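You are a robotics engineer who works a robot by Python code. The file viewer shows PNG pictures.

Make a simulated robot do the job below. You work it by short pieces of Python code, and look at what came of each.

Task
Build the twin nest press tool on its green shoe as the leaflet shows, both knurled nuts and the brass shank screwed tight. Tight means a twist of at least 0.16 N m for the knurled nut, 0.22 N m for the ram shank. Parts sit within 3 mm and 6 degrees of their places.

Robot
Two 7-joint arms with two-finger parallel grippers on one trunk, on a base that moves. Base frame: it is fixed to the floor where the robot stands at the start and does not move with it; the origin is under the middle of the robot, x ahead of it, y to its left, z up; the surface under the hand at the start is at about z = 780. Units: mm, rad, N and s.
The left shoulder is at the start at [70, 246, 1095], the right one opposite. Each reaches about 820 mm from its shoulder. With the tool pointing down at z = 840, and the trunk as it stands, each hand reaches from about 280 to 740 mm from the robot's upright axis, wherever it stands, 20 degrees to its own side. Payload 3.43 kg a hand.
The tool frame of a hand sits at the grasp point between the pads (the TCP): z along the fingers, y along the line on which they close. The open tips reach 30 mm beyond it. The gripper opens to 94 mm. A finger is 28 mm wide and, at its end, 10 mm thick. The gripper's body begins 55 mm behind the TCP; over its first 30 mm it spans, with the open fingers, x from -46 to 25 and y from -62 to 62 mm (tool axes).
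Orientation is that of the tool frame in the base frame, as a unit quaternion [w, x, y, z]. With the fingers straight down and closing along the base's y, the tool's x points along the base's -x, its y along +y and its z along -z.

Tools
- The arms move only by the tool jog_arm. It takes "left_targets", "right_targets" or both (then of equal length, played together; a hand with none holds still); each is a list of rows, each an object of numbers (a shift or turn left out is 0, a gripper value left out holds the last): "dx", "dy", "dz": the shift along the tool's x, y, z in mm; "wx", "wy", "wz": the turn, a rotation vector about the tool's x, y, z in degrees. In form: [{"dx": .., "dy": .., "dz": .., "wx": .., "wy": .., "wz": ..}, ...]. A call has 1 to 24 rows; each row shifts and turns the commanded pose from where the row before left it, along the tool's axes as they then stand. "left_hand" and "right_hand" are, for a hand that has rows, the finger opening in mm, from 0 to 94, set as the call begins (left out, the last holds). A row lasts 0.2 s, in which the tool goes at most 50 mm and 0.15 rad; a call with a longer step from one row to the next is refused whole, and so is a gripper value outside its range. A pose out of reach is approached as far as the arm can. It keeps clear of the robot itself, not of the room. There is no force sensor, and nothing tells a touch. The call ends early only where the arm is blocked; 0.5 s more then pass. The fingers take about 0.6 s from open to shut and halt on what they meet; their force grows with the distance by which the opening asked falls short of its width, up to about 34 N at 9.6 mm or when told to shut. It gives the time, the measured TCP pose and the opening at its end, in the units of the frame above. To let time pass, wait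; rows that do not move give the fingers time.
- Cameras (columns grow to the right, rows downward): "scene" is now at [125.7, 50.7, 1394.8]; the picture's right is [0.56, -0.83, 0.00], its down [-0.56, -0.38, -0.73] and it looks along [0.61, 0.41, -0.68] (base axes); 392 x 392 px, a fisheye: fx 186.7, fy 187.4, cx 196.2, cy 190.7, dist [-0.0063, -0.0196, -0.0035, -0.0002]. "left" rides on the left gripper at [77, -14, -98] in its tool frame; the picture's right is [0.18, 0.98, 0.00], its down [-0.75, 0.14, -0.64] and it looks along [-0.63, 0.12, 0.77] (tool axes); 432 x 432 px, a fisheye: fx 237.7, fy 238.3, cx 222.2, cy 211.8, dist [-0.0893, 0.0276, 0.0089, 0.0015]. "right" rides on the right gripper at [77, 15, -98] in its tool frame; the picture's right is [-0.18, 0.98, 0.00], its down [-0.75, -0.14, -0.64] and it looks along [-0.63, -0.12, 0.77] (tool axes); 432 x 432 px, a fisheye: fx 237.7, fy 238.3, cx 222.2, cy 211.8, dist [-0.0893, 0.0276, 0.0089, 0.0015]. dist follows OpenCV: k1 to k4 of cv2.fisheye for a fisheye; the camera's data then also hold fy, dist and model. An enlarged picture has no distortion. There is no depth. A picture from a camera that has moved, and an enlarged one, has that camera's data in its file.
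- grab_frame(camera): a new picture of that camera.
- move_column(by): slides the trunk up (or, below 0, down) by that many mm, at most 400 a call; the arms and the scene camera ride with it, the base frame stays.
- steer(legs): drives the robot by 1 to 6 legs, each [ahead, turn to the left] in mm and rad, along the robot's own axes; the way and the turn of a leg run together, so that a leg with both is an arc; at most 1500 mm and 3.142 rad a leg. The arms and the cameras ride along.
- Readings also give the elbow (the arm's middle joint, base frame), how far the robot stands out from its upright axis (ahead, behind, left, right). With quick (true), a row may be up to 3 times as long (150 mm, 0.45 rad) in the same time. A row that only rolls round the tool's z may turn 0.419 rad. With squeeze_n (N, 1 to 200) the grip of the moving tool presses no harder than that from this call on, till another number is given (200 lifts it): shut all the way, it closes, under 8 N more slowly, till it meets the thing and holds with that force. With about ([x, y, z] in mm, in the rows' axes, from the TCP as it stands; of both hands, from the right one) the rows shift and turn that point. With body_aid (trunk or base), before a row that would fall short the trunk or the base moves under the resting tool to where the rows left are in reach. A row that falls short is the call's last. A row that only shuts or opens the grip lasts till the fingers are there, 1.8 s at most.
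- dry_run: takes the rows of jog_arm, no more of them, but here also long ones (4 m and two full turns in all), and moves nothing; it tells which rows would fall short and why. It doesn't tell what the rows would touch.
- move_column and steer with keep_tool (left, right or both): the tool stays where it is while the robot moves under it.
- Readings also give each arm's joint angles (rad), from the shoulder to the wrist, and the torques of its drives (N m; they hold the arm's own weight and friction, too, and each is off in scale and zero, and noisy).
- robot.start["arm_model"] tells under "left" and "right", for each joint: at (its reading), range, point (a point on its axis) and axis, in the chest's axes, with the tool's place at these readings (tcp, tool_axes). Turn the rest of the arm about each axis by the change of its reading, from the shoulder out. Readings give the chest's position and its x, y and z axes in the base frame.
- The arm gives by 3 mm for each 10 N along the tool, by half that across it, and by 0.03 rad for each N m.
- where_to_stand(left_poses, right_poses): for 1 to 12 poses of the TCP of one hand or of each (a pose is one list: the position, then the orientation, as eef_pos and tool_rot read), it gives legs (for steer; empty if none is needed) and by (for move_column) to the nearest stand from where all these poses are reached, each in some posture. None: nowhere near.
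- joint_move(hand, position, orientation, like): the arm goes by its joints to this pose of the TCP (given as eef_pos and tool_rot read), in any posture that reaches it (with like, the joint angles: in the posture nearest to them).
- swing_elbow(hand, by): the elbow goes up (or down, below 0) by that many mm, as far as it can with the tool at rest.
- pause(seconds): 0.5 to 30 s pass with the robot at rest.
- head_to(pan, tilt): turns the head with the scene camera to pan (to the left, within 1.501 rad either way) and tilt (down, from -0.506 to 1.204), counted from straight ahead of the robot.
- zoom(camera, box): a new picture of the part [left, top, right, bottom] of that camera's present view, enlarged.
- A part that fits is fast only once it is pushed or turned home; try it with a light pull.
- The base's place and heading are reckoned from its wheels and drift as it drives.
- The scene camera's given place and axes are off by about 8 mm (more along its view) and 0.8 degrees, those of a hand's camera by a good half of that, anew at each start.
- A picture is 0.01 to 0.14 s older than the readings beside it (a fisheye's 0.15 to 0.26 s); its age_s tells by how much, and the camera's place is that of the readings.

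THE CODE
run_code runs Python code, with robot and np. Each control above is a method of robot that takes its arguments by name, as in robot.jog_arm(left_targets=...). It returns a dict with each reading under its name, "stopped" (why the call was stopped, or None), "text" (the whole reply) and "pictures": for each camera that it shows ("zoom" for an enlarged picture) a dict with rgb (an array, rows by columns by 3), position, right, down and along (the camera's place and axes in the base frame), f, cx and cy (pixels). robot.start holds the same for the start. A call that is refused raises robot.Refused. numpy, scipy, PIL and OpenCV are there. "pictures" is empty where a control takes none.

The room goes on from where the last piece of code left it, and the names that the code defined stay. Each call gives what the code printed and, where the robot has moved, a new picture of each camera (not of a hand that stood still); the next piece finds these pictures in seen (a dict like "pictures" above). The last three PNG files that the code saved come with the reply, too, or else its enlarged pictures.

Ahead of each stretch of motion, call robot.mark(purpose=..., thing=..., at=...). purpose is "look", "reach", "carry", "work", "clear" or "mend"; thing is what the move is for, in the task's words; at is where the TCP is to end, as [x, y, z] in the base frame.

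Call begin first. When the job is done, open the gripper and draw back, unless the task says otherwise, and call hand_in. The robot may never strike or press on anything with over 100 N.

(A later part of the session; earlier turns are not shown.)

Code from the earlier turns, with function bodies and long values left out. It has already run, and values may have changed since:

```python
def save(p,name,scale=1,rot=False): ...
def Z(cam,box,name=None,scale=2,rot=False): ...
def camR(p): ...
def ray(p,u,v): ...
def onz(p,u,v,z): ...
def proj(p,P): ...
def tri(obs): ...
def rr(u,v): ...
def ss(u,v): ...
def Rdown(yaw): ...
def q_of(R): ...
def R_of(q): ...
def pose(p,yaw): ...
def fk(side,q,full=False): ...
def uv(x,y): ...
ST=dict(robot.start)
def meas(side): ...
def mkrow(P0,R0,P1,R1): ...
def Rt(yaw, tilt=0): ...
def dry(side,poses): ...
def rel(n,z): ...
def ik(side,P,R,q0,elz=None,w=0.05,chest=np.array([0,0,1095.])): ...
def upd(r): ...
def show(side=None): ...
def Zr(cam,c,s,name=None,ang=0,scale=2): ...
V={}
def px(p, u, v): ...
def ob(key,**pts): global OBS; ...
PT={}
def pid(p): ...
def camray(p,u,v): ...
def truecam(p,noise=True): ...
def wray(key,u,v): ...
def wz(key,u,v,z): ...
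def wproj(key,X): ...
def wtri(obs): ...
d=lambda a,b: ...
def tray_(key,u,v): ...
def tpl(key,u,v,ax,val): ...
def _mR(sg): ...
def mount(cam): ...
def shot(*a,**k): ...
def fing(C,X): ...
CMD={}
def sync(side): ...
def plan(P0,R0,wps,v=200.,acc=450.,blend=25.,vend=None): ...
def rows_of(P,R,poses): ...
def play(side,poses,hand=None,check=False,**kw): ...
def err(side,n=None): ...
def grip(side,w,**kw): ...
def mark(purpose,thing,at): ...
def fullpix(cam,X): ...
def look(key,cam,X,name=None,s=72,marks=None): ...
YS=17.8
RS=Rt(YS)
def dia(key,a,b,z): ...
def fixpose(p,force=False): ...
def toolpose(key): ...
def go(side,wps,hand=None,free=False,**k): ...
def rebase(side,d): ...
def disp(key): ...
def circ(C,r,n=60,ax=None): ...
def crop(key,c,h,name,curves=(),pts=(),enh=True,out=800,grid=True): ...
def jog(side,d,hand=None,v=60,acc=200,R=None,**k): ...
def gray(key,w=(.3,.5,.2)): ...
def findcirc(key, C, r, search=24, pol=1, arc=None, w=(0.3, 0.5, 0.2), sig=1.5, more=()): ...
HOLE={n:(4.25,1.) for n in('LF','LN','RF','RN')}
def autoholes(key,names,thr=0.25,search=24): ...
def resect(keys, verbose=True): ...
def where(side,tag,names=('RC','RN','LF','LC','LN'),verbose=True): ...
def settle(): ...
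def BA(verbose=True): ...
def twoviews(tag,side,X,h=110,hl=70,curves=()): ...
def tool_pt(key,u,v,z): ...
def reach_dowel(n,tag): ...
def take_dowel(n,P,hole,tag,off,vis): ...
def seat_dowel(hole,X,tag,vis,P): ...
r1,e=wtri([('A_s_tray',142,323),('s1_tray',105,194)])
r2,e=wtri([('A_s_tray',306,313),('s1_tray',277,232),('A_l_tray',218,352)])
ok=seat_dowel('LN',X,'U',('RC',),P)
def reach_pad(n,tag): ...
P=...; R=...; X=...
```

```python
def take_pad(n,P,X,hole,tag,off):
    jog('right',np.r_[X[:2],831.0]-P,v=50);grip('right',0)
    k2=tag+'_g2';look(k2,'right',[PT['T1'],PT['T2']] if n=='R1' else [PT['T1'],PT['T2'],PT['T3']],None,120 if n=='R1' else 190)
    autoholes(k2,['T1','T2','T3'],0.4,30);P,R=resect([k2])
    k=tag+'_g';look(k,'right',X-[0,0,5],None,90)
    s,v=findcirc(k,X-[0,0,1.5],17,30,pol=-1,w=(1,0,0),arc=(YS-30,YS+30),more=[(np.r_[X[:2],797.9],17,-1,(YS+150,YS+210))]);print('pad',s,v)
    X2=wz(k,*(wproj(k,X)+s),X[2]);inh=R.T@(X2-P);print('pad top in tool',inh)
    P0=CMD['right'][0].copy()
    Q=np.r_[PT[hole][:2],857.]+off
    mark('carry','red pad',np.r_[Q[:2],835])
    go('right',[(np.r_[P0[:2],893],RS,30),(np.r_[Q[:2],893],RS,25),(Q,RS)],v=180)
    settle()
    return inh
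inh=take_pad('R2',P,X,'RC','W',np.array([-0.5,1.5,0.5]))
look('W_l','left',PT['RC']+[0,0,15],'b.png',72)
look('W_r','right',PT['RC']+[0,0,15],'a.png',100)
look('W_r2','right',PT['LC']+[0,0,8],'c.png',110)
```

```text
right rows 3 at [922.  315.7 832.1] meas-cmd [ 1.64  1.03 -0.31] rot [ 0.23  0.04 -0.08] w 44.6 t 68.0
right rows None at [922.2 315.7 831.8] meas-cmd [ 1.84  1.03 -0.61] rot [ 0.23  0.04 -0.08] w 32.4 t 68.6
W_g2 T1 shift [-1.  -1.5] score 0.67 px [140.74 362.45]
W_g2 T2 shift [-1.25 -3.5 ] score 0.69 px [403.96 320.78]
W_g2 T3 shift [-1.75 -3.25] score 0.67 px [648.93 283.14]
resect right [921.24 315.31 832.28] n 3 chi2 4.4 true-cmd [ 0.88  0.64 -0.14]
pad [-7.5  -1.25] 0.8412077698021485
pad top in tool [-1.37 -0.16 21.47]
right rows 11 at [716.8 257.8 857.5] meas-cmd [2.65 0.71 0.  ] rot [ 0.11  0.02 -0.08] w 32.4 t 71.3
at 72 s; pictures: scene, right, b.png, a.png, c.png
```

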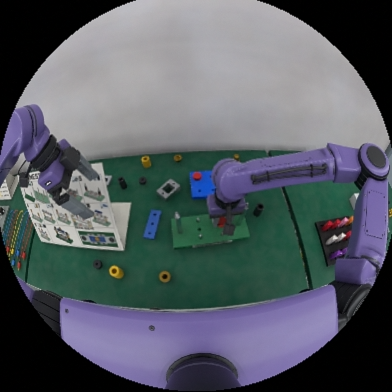

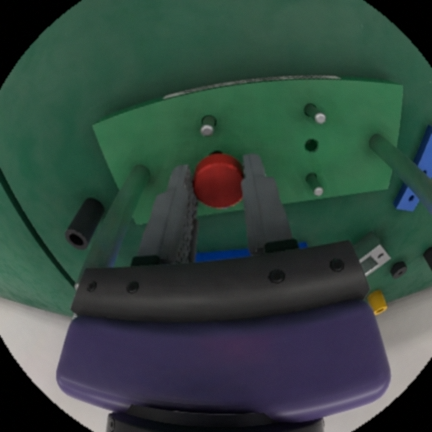

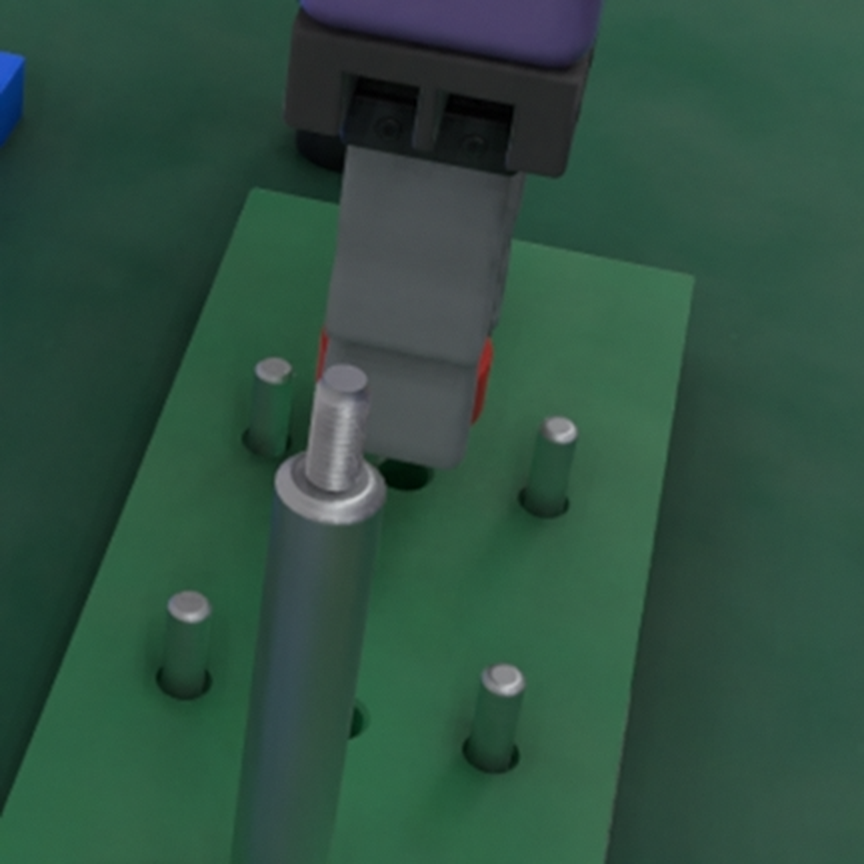

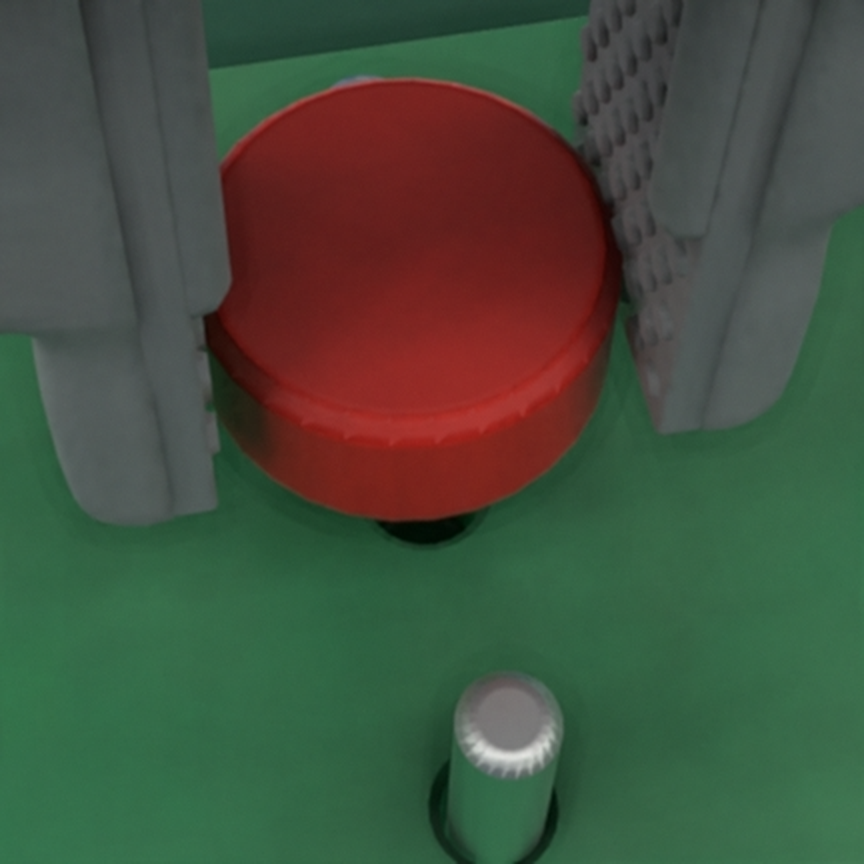

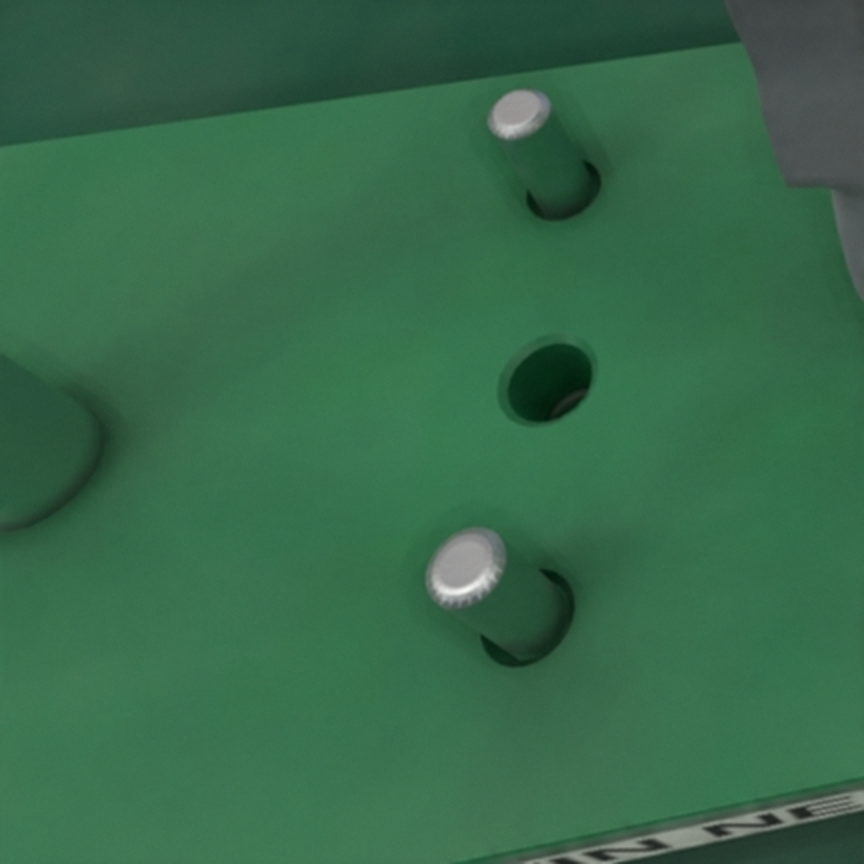

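```python
def camang(key,X):
    o,R=truecam(V[key]);return np.degrees(np.arctan2(o[1]-X[1],o[0]-X[0]))
def rings(key,names,half=85,search=26,thr=0.4):
    for n in names:
        c=wproj(key,PT[n])
        if not(20<c[0]<844 and 20<c[1]<844): continue
        a=camang(key,PT[n]);s,v=findcirc(key,PT[n],5.25,search,pol=1,arc=(a-half,a+half));print(key,n,'ring',s,'%.2f'%v)
        if v>thr: ob(key,**{n:tuple(c+s)})
autoholes('W_r2',['LC'],0.5);rings('W_r2',['LF','LN'])
resect(['W_r2'])
a=camang('W_r',PT['RC']);s,v=findcirc('W_r',PT['RC']-[0,0,1],5.25,12,arc=(a-45,a+45));print(s,v);ob('W_r',RC=tuple(wproj('W_r',PT['RC'])+s))
P,R=resect(['W_r2'])
X=P+R@inh
s,v=findcirc('W_r',X-[0,0,1.5],17,20,pol=-1,w=(1,0,0),arc=(YS-40,YS+40),more=[(X-[0,0,12.9],17,-1,(YS+140,YS+220))]);print('pad',s,v)
X=wz('W_r',*(wproj('W_r',X)+s),X[2]);print(X,R.T@(X-P),'hole-pad',PT['RC']-X)
crop('W_r',(432,432),432,'a.png',[circ(X-[0,0,1.5],17),circ(X-[0,0,12.9],17),circ(PT['RC']-[0,0,1],5.25),circ(PT['RN'],5.25)],enh=False)
rings('W_l',['RF','RN','LF','LN'],search=10);resect(['W_l'],False)
crop('W_l',(410,400),160,'b.png',[circ(X-[0,0,1.5],17),circ(X-[0,0,12.9],17),circ(PT['RC']-[0,0,1],5.25)],enh=False)
```

```text
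W_r2 LC shift [ 2.5 -3. ] score 0.71 px [547.39 378.85]
W_r2 LF ring [ 1.5  -3.75] 0.67
W_r2 LN ring [ 2.75 -4.75] 0.67
resect right [715.77 257.71 857.54] n 3 chi2 1.4 true-cmd [1.62 0.62 0.04]
[-1.5  -0.25] 0.8988852894252346
resect right [715.7  257.61 857.7 ] n 4 chi2 1.8 true-cmd [1.55 0.52 0.2 ]
pad [-0.75 -1.  ] 0.656896057720335
[717.11 257.97 836.22] [-1.47 -0.12 21.47] hole-pad [ -2.45  -2.38 -35.66]
W_l RF ring [1.25 4.75] 0.51
W_l RN ring [-3.   -1.25] 0.62
W_l LF ring [-4.25 -1.5 ] 0.64
W_l LN ring [-4. -2.] 0.66
at 72 s; pictures: a.png, b.png
```

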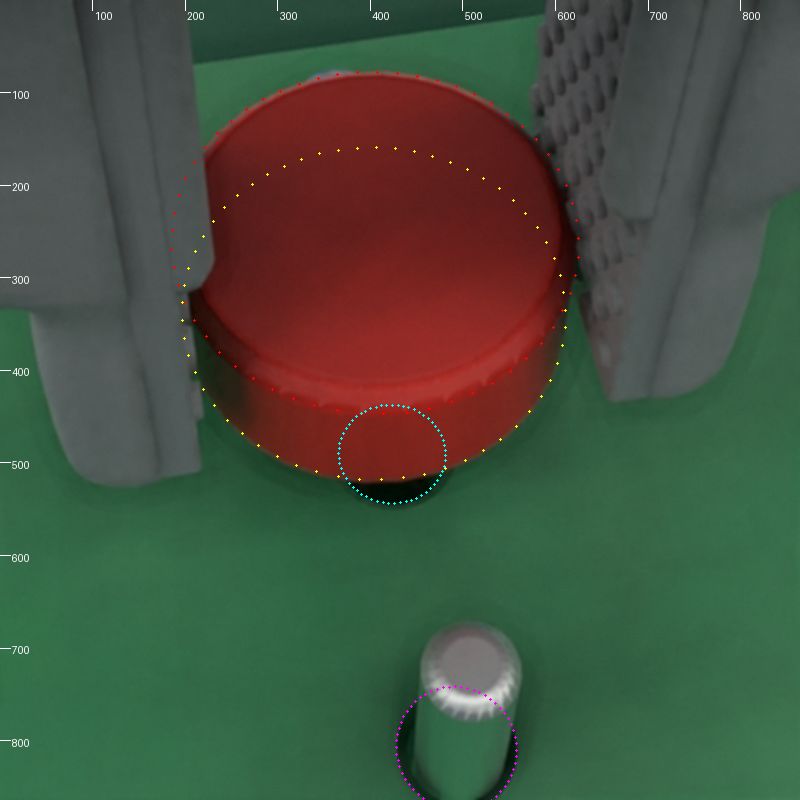

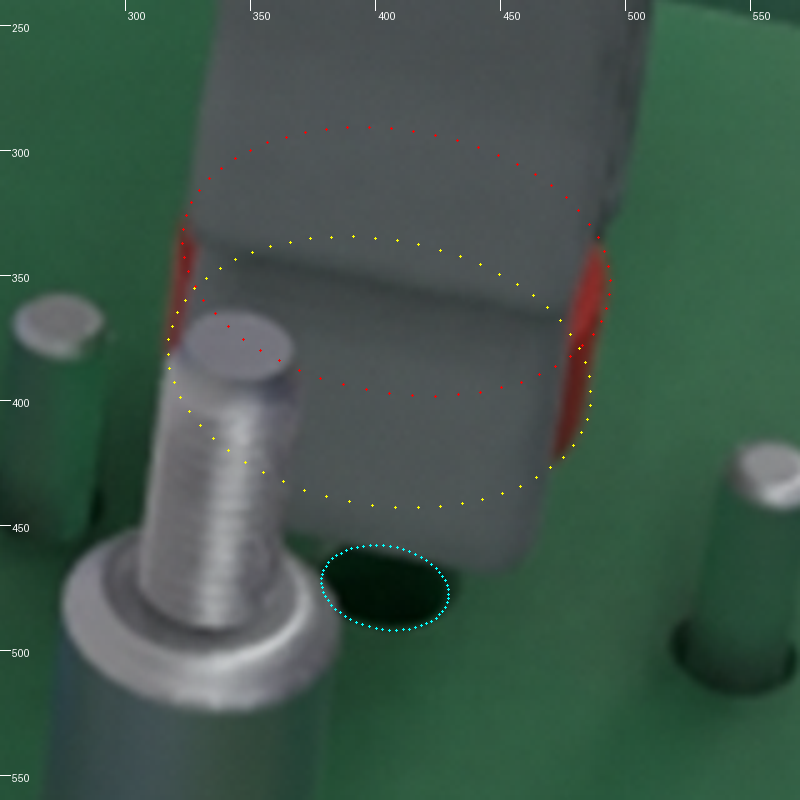

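```python
def where2(side,tag,X,holes=(),rs=(),s=120):
    k=tag+'_'+side[0]+'w';look(k,side,X,None,s);autoholes(k,list(holes),0.5);rings(k,list(rs));return resect([k])
P0=CMD['right'][0].copy();c=PT['RC']-X;dz=c[2]+13.9
mark('carry','red pad',P+[c[0],c[1],dz])
go('right',[(P0+[c[0],c[1],-4],RS,2),(P0+[c[0],c[1],dz-6],RS)],v=35,acc=150,check=False)
settle();print('expected z',P[2]+dz,ST['right_joint torques'])
P1,R=where2('right','X',PT['LC']+[0,0,4],['LC'],['LF','LN'])
if abs(P1[2]-(P[2]+dz))<2:
    mark('work','red pad',P1+[0,0,2])
    jog('right',[0,0,P1[2]+2.5-CMD['right'][0][2]],v=25);settle();print(ST['right_joint torques'])
    P2,R=where2('right','Y',PT['LC']+[0,0,4],['LC'],['LF','LN'])
    print(P2-P1)
look('Y_l','left',PT['RC']+[0,0,15],'b.png',72)
look('Y_r','right',PT['RC']+[0,0,10],'a.png',100)
```

```text
right rows 6 at [713.1 254.7 836.6] meas-cmd [ 1.4  -0.01  6.86] rot [ 0.39 -0.29 -0.08] w 32.4 t 73.3
expected z 835.9349171280679 [7.88, -2.78, 4.12, -0.34, 0.45, 0.43, 0.14]
X_rw LC shift [-0.5  -3.25] score 0.76 px [541.55 376.02]
X_rw LF ring [-1.25 -4.  ] 0.65
X_rw LN ring [-0.75 -4.  ] 0.67
resect right [712.52 255.23 835.97] n 3 chi2 1.4 true-cmd [0.82 0.52 6.23]
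right rows 3 at [713.1 255.5 838.7] meas-cmd [1.4  0.79 0.23] rot [ 0.11  0.02 -0.08] w 32.3 t 74.9
[13.05, -0.43, 8.5, -2.03, 0.07, -0.1, 0.1]
Y_rw LC shift [-4.5  -2.75] score 0.74 px [537.37 368.91]
Y_rw LF ring [-4.5 -4. ] 0.65
Y_rw LN ring [-5.   -3.75] 0.67
resect right [712.8  255.39 838.83] n 3 chi2 2.2 true-cmd [1.1  0.68 0.36]
[0.27 0.16 2.86]
at 75 s; pictures: scene, right, b.png, a.png
```

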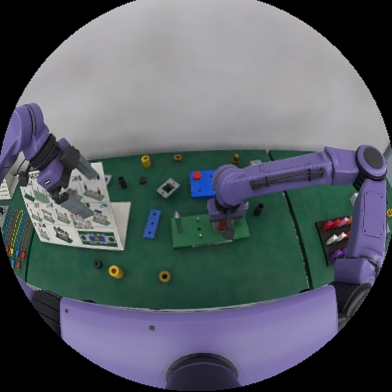

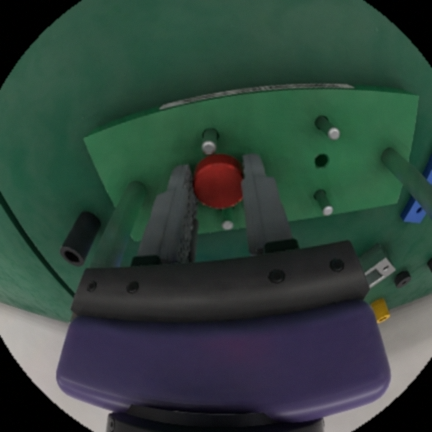

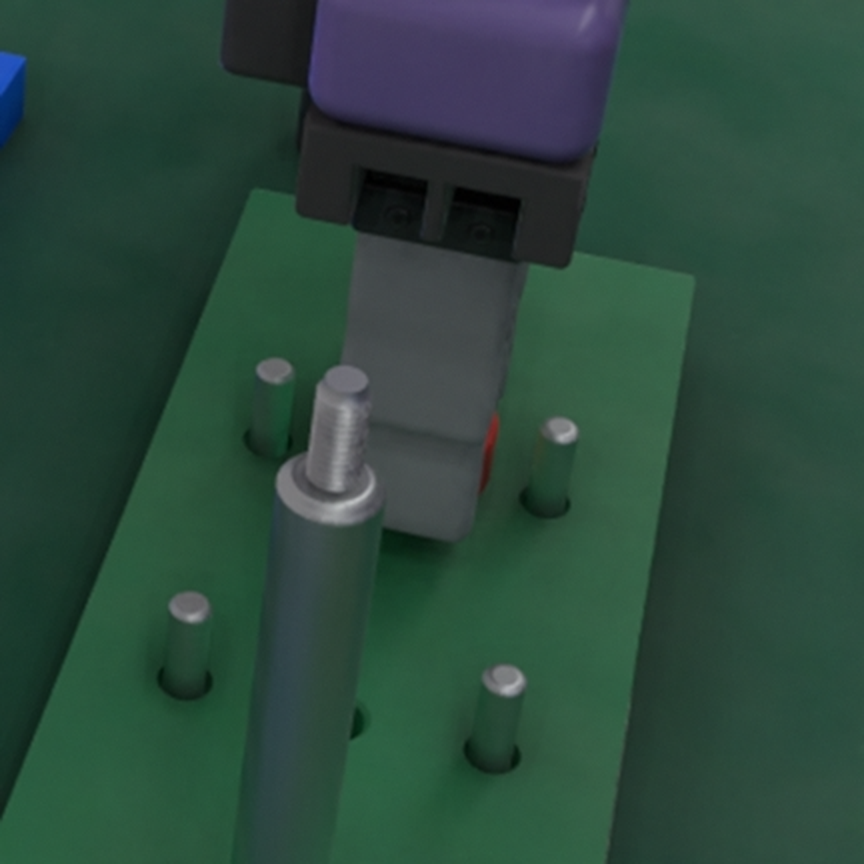

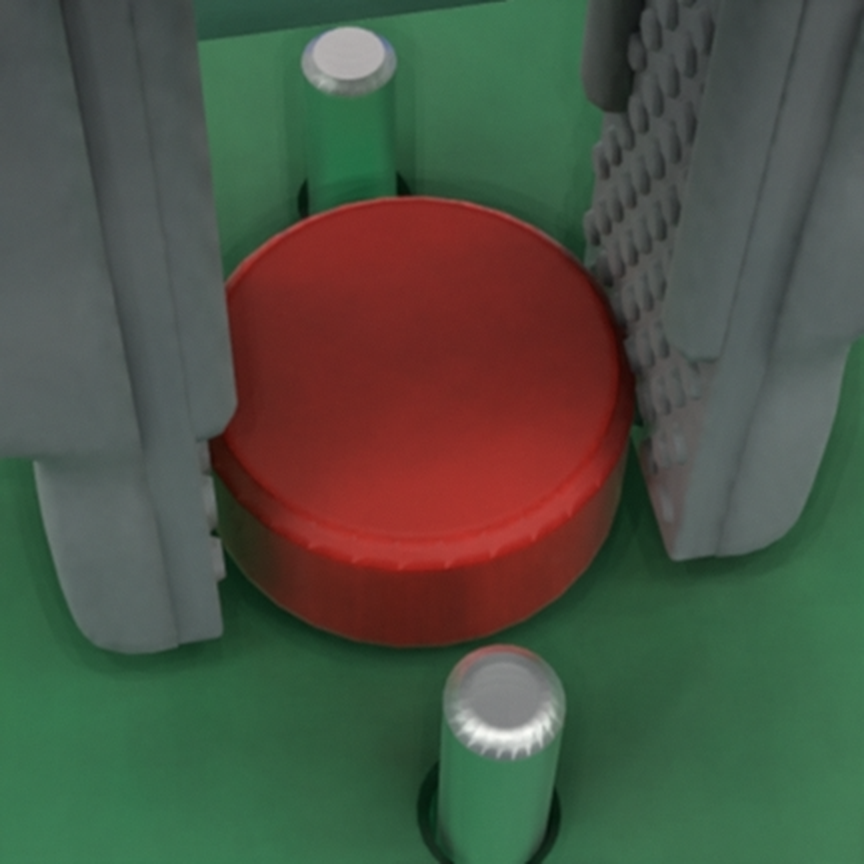

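```python
mark('carry','red pad',P1)
jog('right',[0,0,-4.0],v=30)
mark('clear','red pad',P1+[0,0,55])
grip('right',44)
P,R,X=reach_pad('R1','Z')
```

```text
right rows 2 at [712.8 255.5 835.9] meas-cmd [1.1  0.79 1.43] rot [ 0.39 -0.29  0.03] w 32.3 t 76.2
right rows None at [711.7 255.9 833.7] meas-cmd [-0.    1.19 -0.77] rot [ 0.38 -0.17  0.03] w 44.4 t 76.8
right rows 11 at [909.5 369.4 846.9] meas-cmd [ 1.02  0.93 -1.1 ] rot [ 0.38 -0.17  0.03] w 44.4 t 79.6
Z_r2 T1 shift [-3.   -3.25] score 0.62 px [155.32 346.61]
Z_r2 T2 shift [-6.5 -5. ] score 0.62 px [528.64 288.06]
resect right [908.24 369.73 847.64] n 2 chi2 3.3 true-cmd [-0.24  1.25 -0.36]
pad [-1.5  -4.25] 0.8400392392567216
pad at [908.32 368.12 810.8 ] in tool [ 0.56 -1.69 36.83]
at 80 s; pictures: scene, right, a.png, b.png
```

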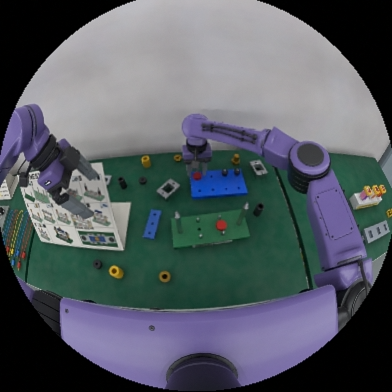

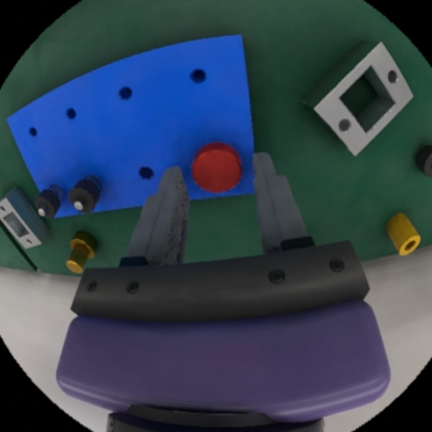

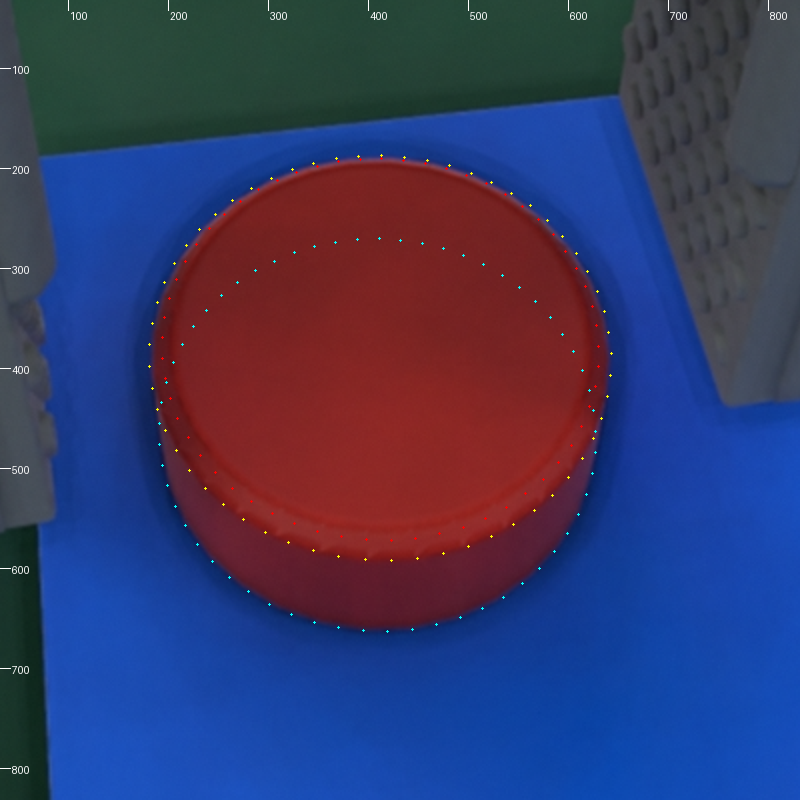

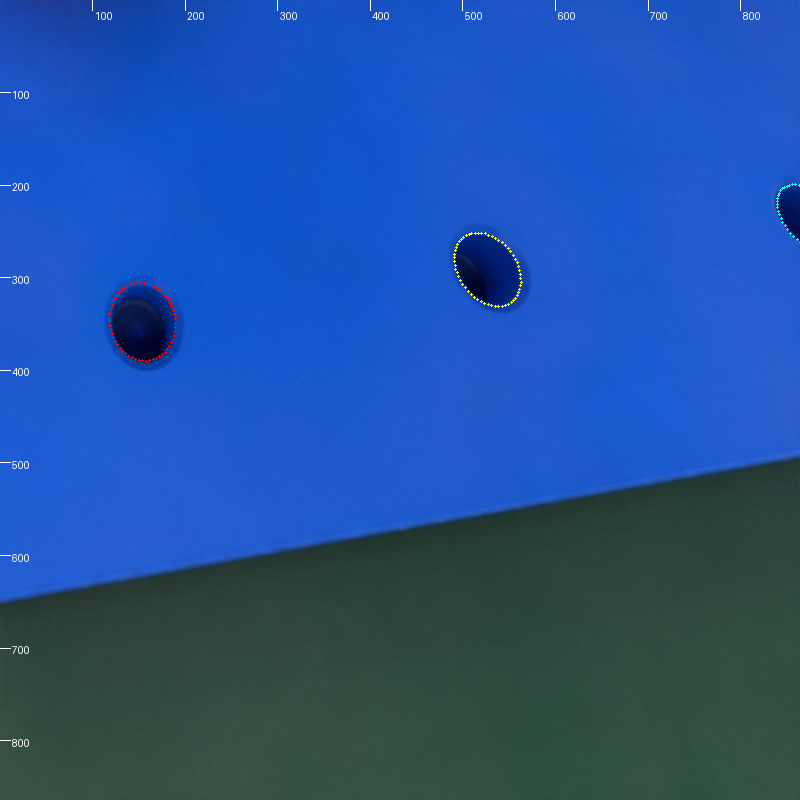

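```python
shot('Z_r_nest1','right',(360,98),120);shot('Z_r_yel','right',(396,234),72);shot('Z_r_shank','right',(82,250),72);shot('Z_r_punch','right',(68,198),72)
inh=take_pad('R1',P,X,'LC','AA',np.array([-0.5,-1.5,0.5]))
look('AA_l','left',PT['LC']+[0,0,15],None,72)
look('AA_r','right',PT['LC']+[0,0,10],None,110)
look('AA_r2','right',PT['RC']+[0,0,5],None,110)
rings('AA_r2',['RF','RN']);resect(['AA_r2']);rings('AA_r',['LN'],search=12)
a=camang('AA_r',PT['LC']);s,v=findcirc('AA_r',PT['LC']-[0,0,1],5.25,12,arc=(a-45,a+45));print(s,v)
if v>.6: ob('AA_r',LC=tuple(wproj('AA_r',PT['LC'])+s))
P,R=resect(['AA_r2'])
X=P+R@inh
s,v=findcirc('AA_r',X-[0,0,1.5],17,20,pol=-1,w=(1,0,0),arc=(YS-40,YS+40),more=[(X-[0,0,12.9],17,-1,(YS+140,YS+220))]);print('pad',s,v)
X=wz('AA_r',*(wproj('AA_r',X)+s),X[2]);print(X,R.T@(X-P),'hole-pad',PT['LC']-X)
crop('AA_r',(432,432),432,'a.png',[circ(X-[0,0,1.5],17),circ(X-[0,0,12.9],17),circ(PT['LC']-[0,0,1],5.25),circ(PT['LN'],5.25)],enh=False)
rings('AA_l',['RN','LF','LN'],search=10);resect(['AA_l'],False)
crop('AA_l',(410,400),200,'b.png',[circ(X-[0,0,1.5],17),circ(X-[0,0,12.9],17),circ(PT['LC']-[0,0,1],5.25)],enh=False)
crop('AA_r2',(432,432),432,'c.png',[circ(PT['RC']+[0,0,12.4],17),circ(PT['RC']+[0,0,1],17),circ(PT['RN'],5.25),circ(PT['RF'],5.25)],enh=False)
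```

```text
right rows 3 at [909.6 366.5 832. ] meas-cmd [ 1.05 -0.37  0.64] rot [ 0.38 -0.17  0.03] w 44.4 t 81.2
right rows None at [909.7 366.6 831.7] meas-cmd [ 1.15 -0.27  0.34] rot [ 0.38 -0.17  0.03] w 32.4 t 81.8
AA_g2 T1 shift [5.   1.25] score 0.65 px [154.24 346.29]
AA_g2 T2 shift [ 5.5 -1. ] score 0.64 px [538.35 286.49]
resect right [908.99 367.44 831.51] n 2 chi2 2.4 true-cmd [0.44 0.57 0.15]
pad [  7.25 -10.5 ] 0.8304324090138817
pad top in tool [-0.22  0.13 20.71]
right rows 11 at [691.6 323.3 858.3] meas-cmd [-0.6  0.7  0.8] rot [ 0.34  0.05 -0.08] w 32.4 t 84.5
AA_r2 RF ring [-4.75  4.25] 0.58
AA_r2 RN ring [-4.5   8.25] 0.64
resect right [692.44 322.68 858.37] n 2 chi2 3.7 true-cmd [0.24 0.08 0.87]
AA_r LN ring [-3.5   1.25] 0.67
[-13.5   13.25] 0.13069108490170758
resect right [692.69 322.46 857.97] n 3 chi2 5.3 true-cmd [ 0.49 -0.14  0.47]
pad [1.5  0.25] 0.5979630491774334
[692.84 322.63 837.26] [-0.17  0.   20.71] hole-pad [ -0.14   1.48 -36.71]
AA_l RN ring [-0.5  -3.25] 0.64
AA_l LF ring [-2.   -3.25] 0.55
AA_l LN ring [-1.5 -3.5] 0.61
at 85 s; pictures: scene, right, a.png, b.png, c.png
```

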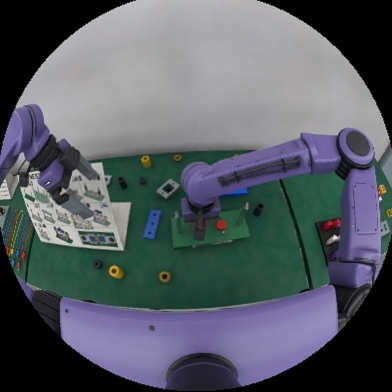

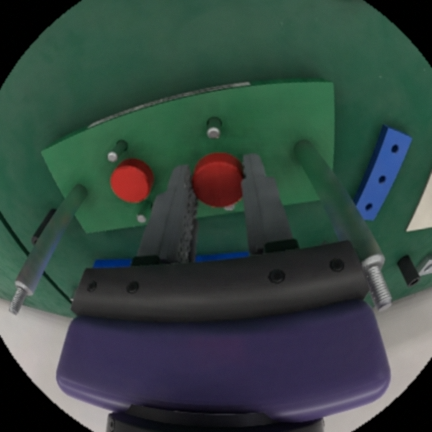

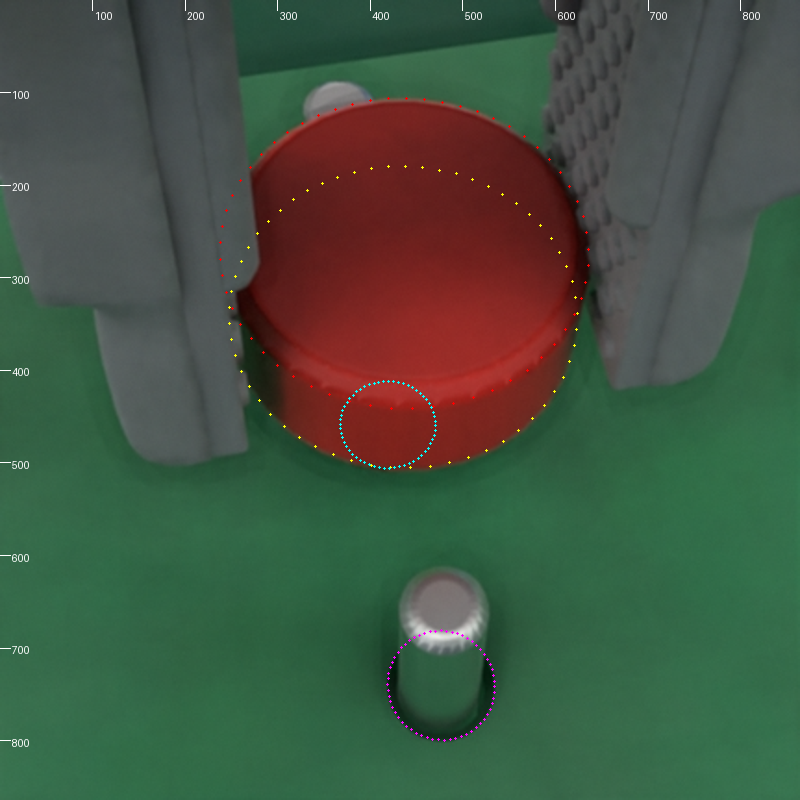

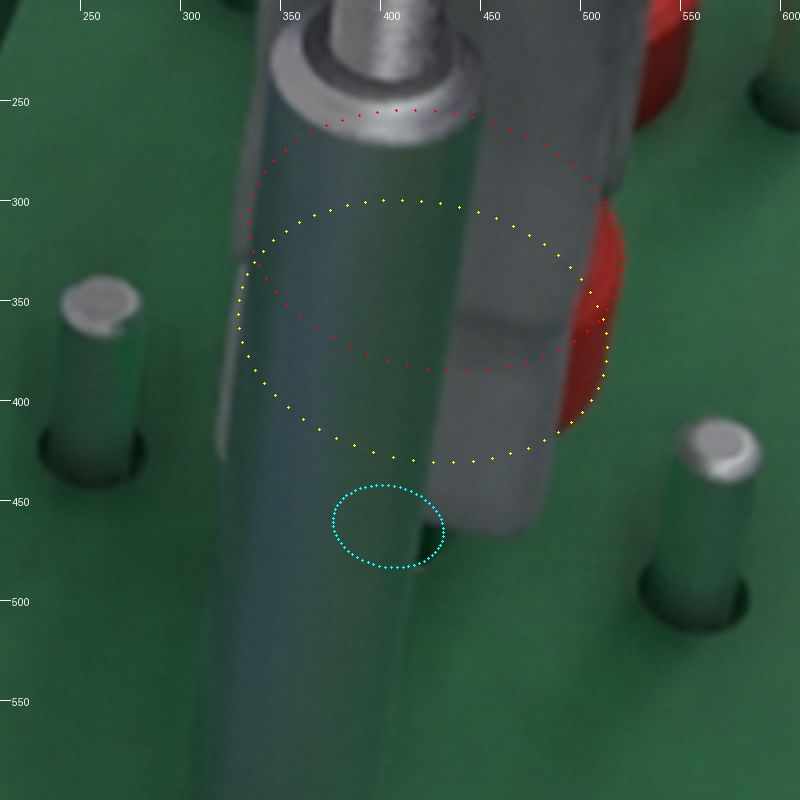

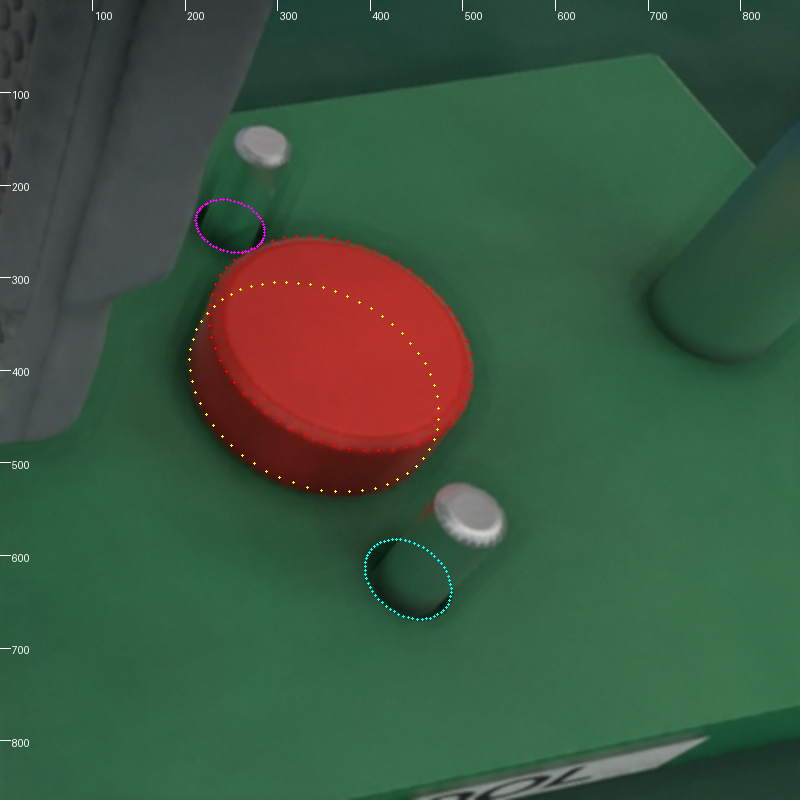

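```python
P0=CMD['right'][0].copy();c=PT['LC']-X;dz=c[2]+13.9
mark('carry','red pad',P+[c[0],c[1],dz])
go('right',[(P0+[c[0],c[1],-4],RS,2),(P0+[c[0],c[1],dz-4],RS)],v=35,acc=150,check=False)
print('expected z',P[2]+dz,ST['right_joint torques'])
save(V['Z_r_nest1'],'a.png',2,True);save(V['S_r_nest1'],'b.png',2,True);save(V['A_r_nest2'],'c.png',2,True)
```

```text
right rows 6 at [693.4 324.8 835.9] meas-cmd [1.35 0.72 5.21] rot [ 0.28 -0.3  -0.19] w 32.4 t 86.6
expected z 835.1599686999285 [10.84, -0.64, 4.97, -2.2, 0.11, -0.29, 0.09]
at 87 s; pictures: scene, right, a.png, b.png, c.png
```

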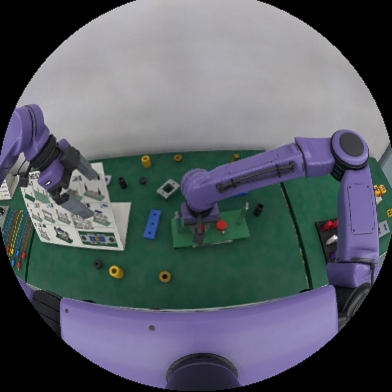

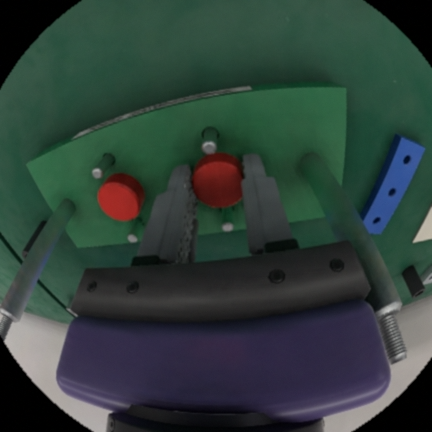

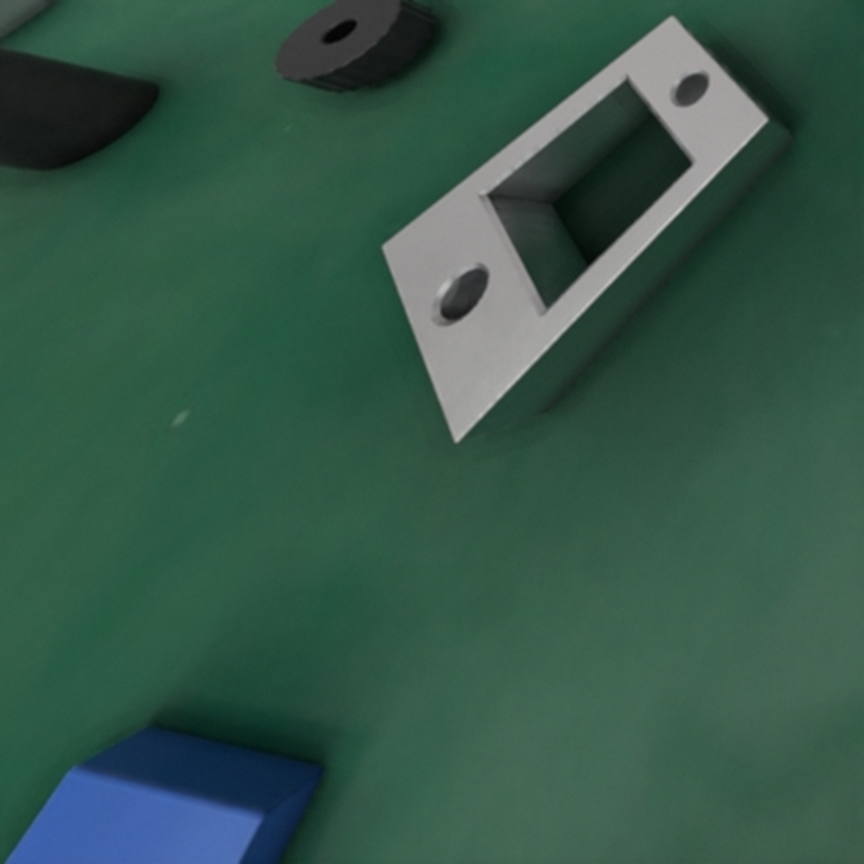

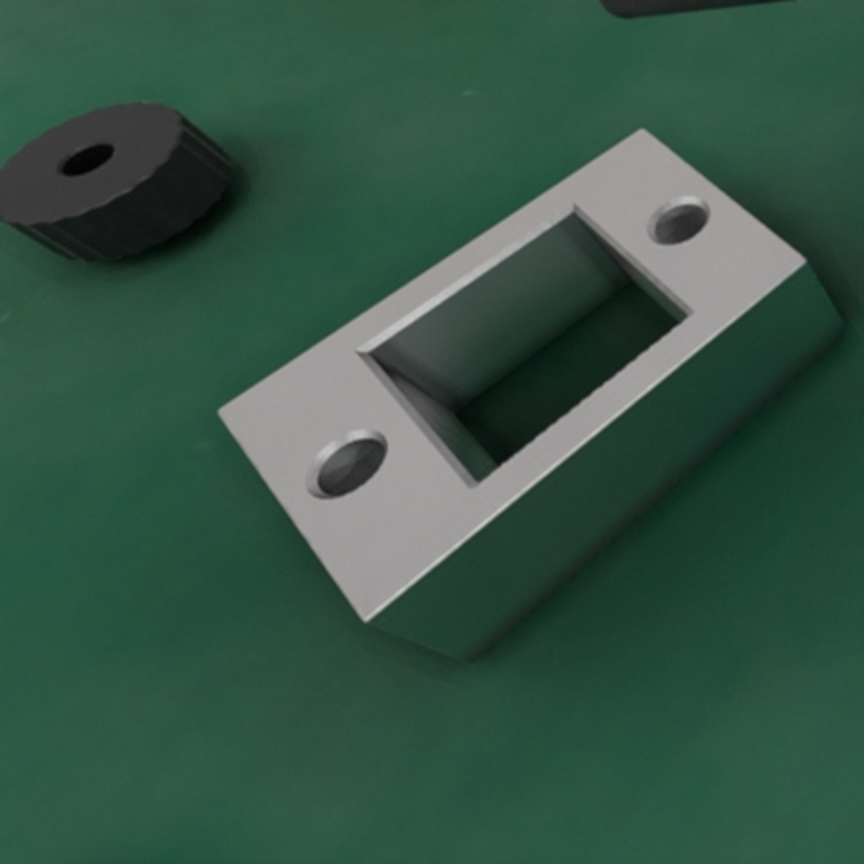

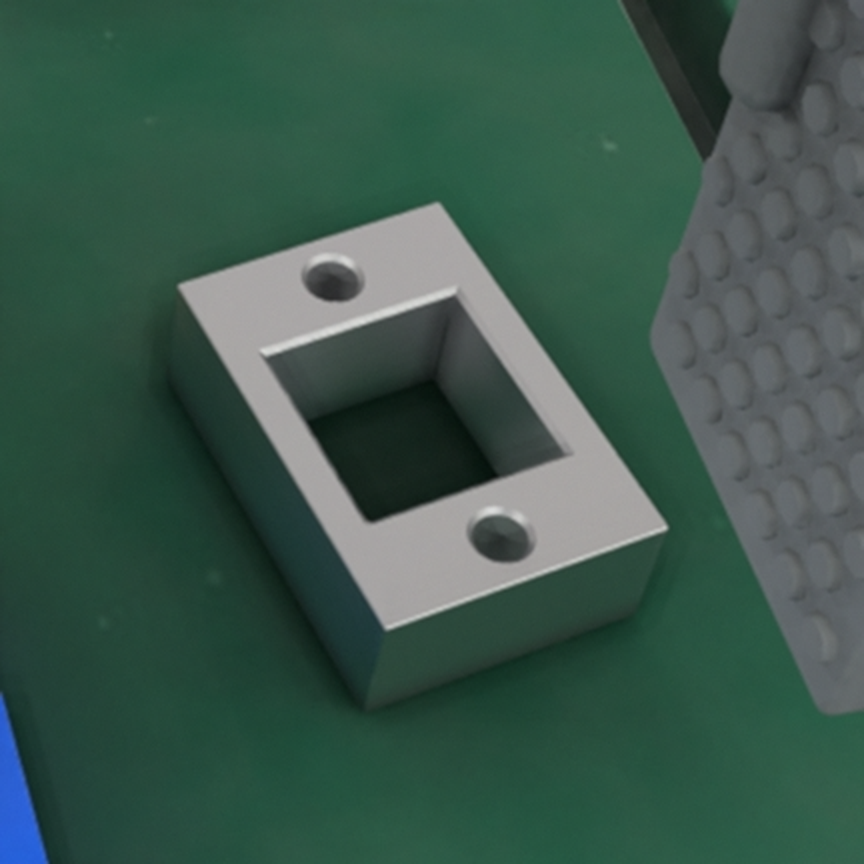

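```python
N1={}
for n,a,b,c in [('h1',(461,294),(346,463),(373,716)),('h2',(690,89),(679,220),(605,579)),('c1',(382,246),(218,412),(282,638)),('c2',(456,443),(364,622),(392,851)),('c3',(769,120),(806,260),(705,655)),('c4',(672,15),(642,128),(579,470))]:
    N1[n],e=wtri([('Z_r_nest1',*a),('S_r_nest1',*b),('s1_far',*c)]);print(n,N1[n],e)
dd=lambda a,b:np.linalg.norm(a-b)
print('holes',dd(N1['h1'],N1['h2']),'w',dd(N1['c1'],N1['c2']),dd(N1['c3'],N1['c4']),'l',dd(N1['c1'],N1['c4']),dd(N1['c2'],N1['c3']))
v=N1['h2']-N1['h1'];print('yaw',np.degrees(np.arctan2(v[1],v[0])),(N1['h1']+N1['h2'])/2)
zt=np.mean([N1[n][2] for n in N1])
print('bottom',wtri([('S_r_nest1',846,322),('Z_r_nest1',792,133)]))
print('window',dd(wz('S_r_nest1',357,350,zt),wz('S_r_nest1',474,489,zt)),dd(wz('S_r_nest1',357,350,zt),wz('S_r_nest1',575,204,zt)),'hole',dd(wz('s1_far',348,716,zt),wz('s1_far',399,716,zt)),dd(wz('s1_far',353,719,zt),wz('s1_far',395,719,zt)))
N2={n:wz('A_r_nest2',*a,zt) for n,a in dict(h1=(501,534),h2=(333,277),c1=(386,630),c2=(668,527),c3=(438,203),c4=(178,286)).items()}
v=N2['h2']-N2['h1'];print('nest2 yaw',np.degrees(np.arctan2(v[1],v[0])),(N2['h1']+N2['h2'])/2,dd(N2['h1'],N2['h2']))
v=PT['RF']-PT['RN'];print('shoe',np.degrees(np.arctan2(v[1],v[0])),np.linalg.norm(v));v=PT['LF']-PT['LN'];print(np.degrees(np.arctan2(v[1],v[0])),np.linalg.norm(v))
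v=PT['PL']-PT['PR'];print(np.degrees(np.arctan2(v[1],v[0]))-90,np.linalg.norm(v))
C1=(N1['h1']+N1['h2'])/2;C2=(N2['h1']+N2['h2'])/2
def dryp(side,poses):
    r=robot.dry_run(**{side+'_targets':rows_of(*CMD[side],poses)});return r['text']
for C,y in((C1,-32),(C2,36)):
    print(dryp('right',[(np.r_[CMD['right'][0][:2],900],RS),(np.r_[C[:2],900],Rt(y)),(np.r_[C[:2],822],Rt(y))]))
show()
```

```text
h1 [808.95 479.23 804.89] [0.6  0.52 0.14]
h2 [858.72 450.14 805.11] [0.66 0.33 0.34]
c1 [814.17 506.02 804.34] [0.38 0.41 0.11]
c2 [788.43 461.6  804.25] [0.48 0.52 0.11]
c3 [853.48 423.3  805.4 ] [0.56 0.39 0.38]
c4 [879.48 468.08 804.97] [0.42 0.45 0.2 ]
holes 57.646308324779575 w 51.34404726767257 51.78299892625196 l 75.53631924459837 75.49820150730612
yaw -30.3058985589641 [833.84 464.68 805.  ]
bottom (array([854.95, 424.44, 780.45]), array([0.08, 0.08]))
window 38.79147427489766 38.56996796350651 hole 10.71619551628476 8.815052389514115
nest2 yaw 24.371230568383776 [1002.51  121.56  804.83] 57.83248770336234
shoe 17.765863868055618 57.94444657067554
17.690094864232073 57.88531941475604
17.820788635610697 195.64416001847908
every row is in reach
every row is in reach
left [ 607.2  560.2 1090.8] yaw -67.38 tilt 15.07 roll -0.03 w 94.0 q [ 2.81  1.28  0.87  2.24 -0.29 -1.88  0.12] elb [321.9, 790.4, 1185.6]
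right [693.4 324.8 835.9] yaw 17.61 tilt 0.37 roll 0.17 w 32.4 q [ 1.89  0.35  1.08  1.99 -1.07 -1.31  1.82] elb [722.2, 23.5, 1173.4]
t 86.6 base [319.6, 259.8, 0.225] chest [315.4, 259.6, 1095.1]
at 87 s; pictures: scene
```

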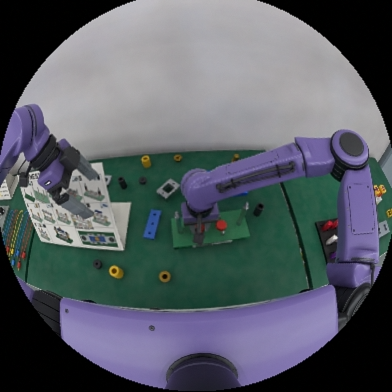

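```python
mark('clear','red pad',[693,324,890])
grip('right',44)
P0=CMD['right'][0].copy();Y1=-30.3
P=np.r_[C1[:2],846.]
mark('reach','grey nest',np.r_[P[:2],821.5])
# fingers widen only to 66 mm, so their bases stay inside the body's width
go('right',[(np.r_[P0[:2],900],RS,22),(np.r_[P[:2],898],Rt(Y1),30),(P,Rt(Y1))],hand=62,v=180)
settle()
look('AB_r','right',C1,'a.png',130)
look('AB_l','left',C1,'b.png',72)
look('AB_s','scene',PT['LC']/2+PT['RC']/2,'c.png',72)
```

```text
right rows None at [693.5 323.8 832.3] meas-cmd [ 1.45 -0.28  1.61] rot [ 0.04 -0.23 -0.19] w 44.5 t 87.1
right rows 12 at [835.3 465.4 847.2] meas-cmd [1.46 0.72 1.2 ] rot [ 0.08 -0.14 -0.08] w 62.4 t 90.2
at 91 s; pictures: scene, right, a.png, b.png, c.png
```

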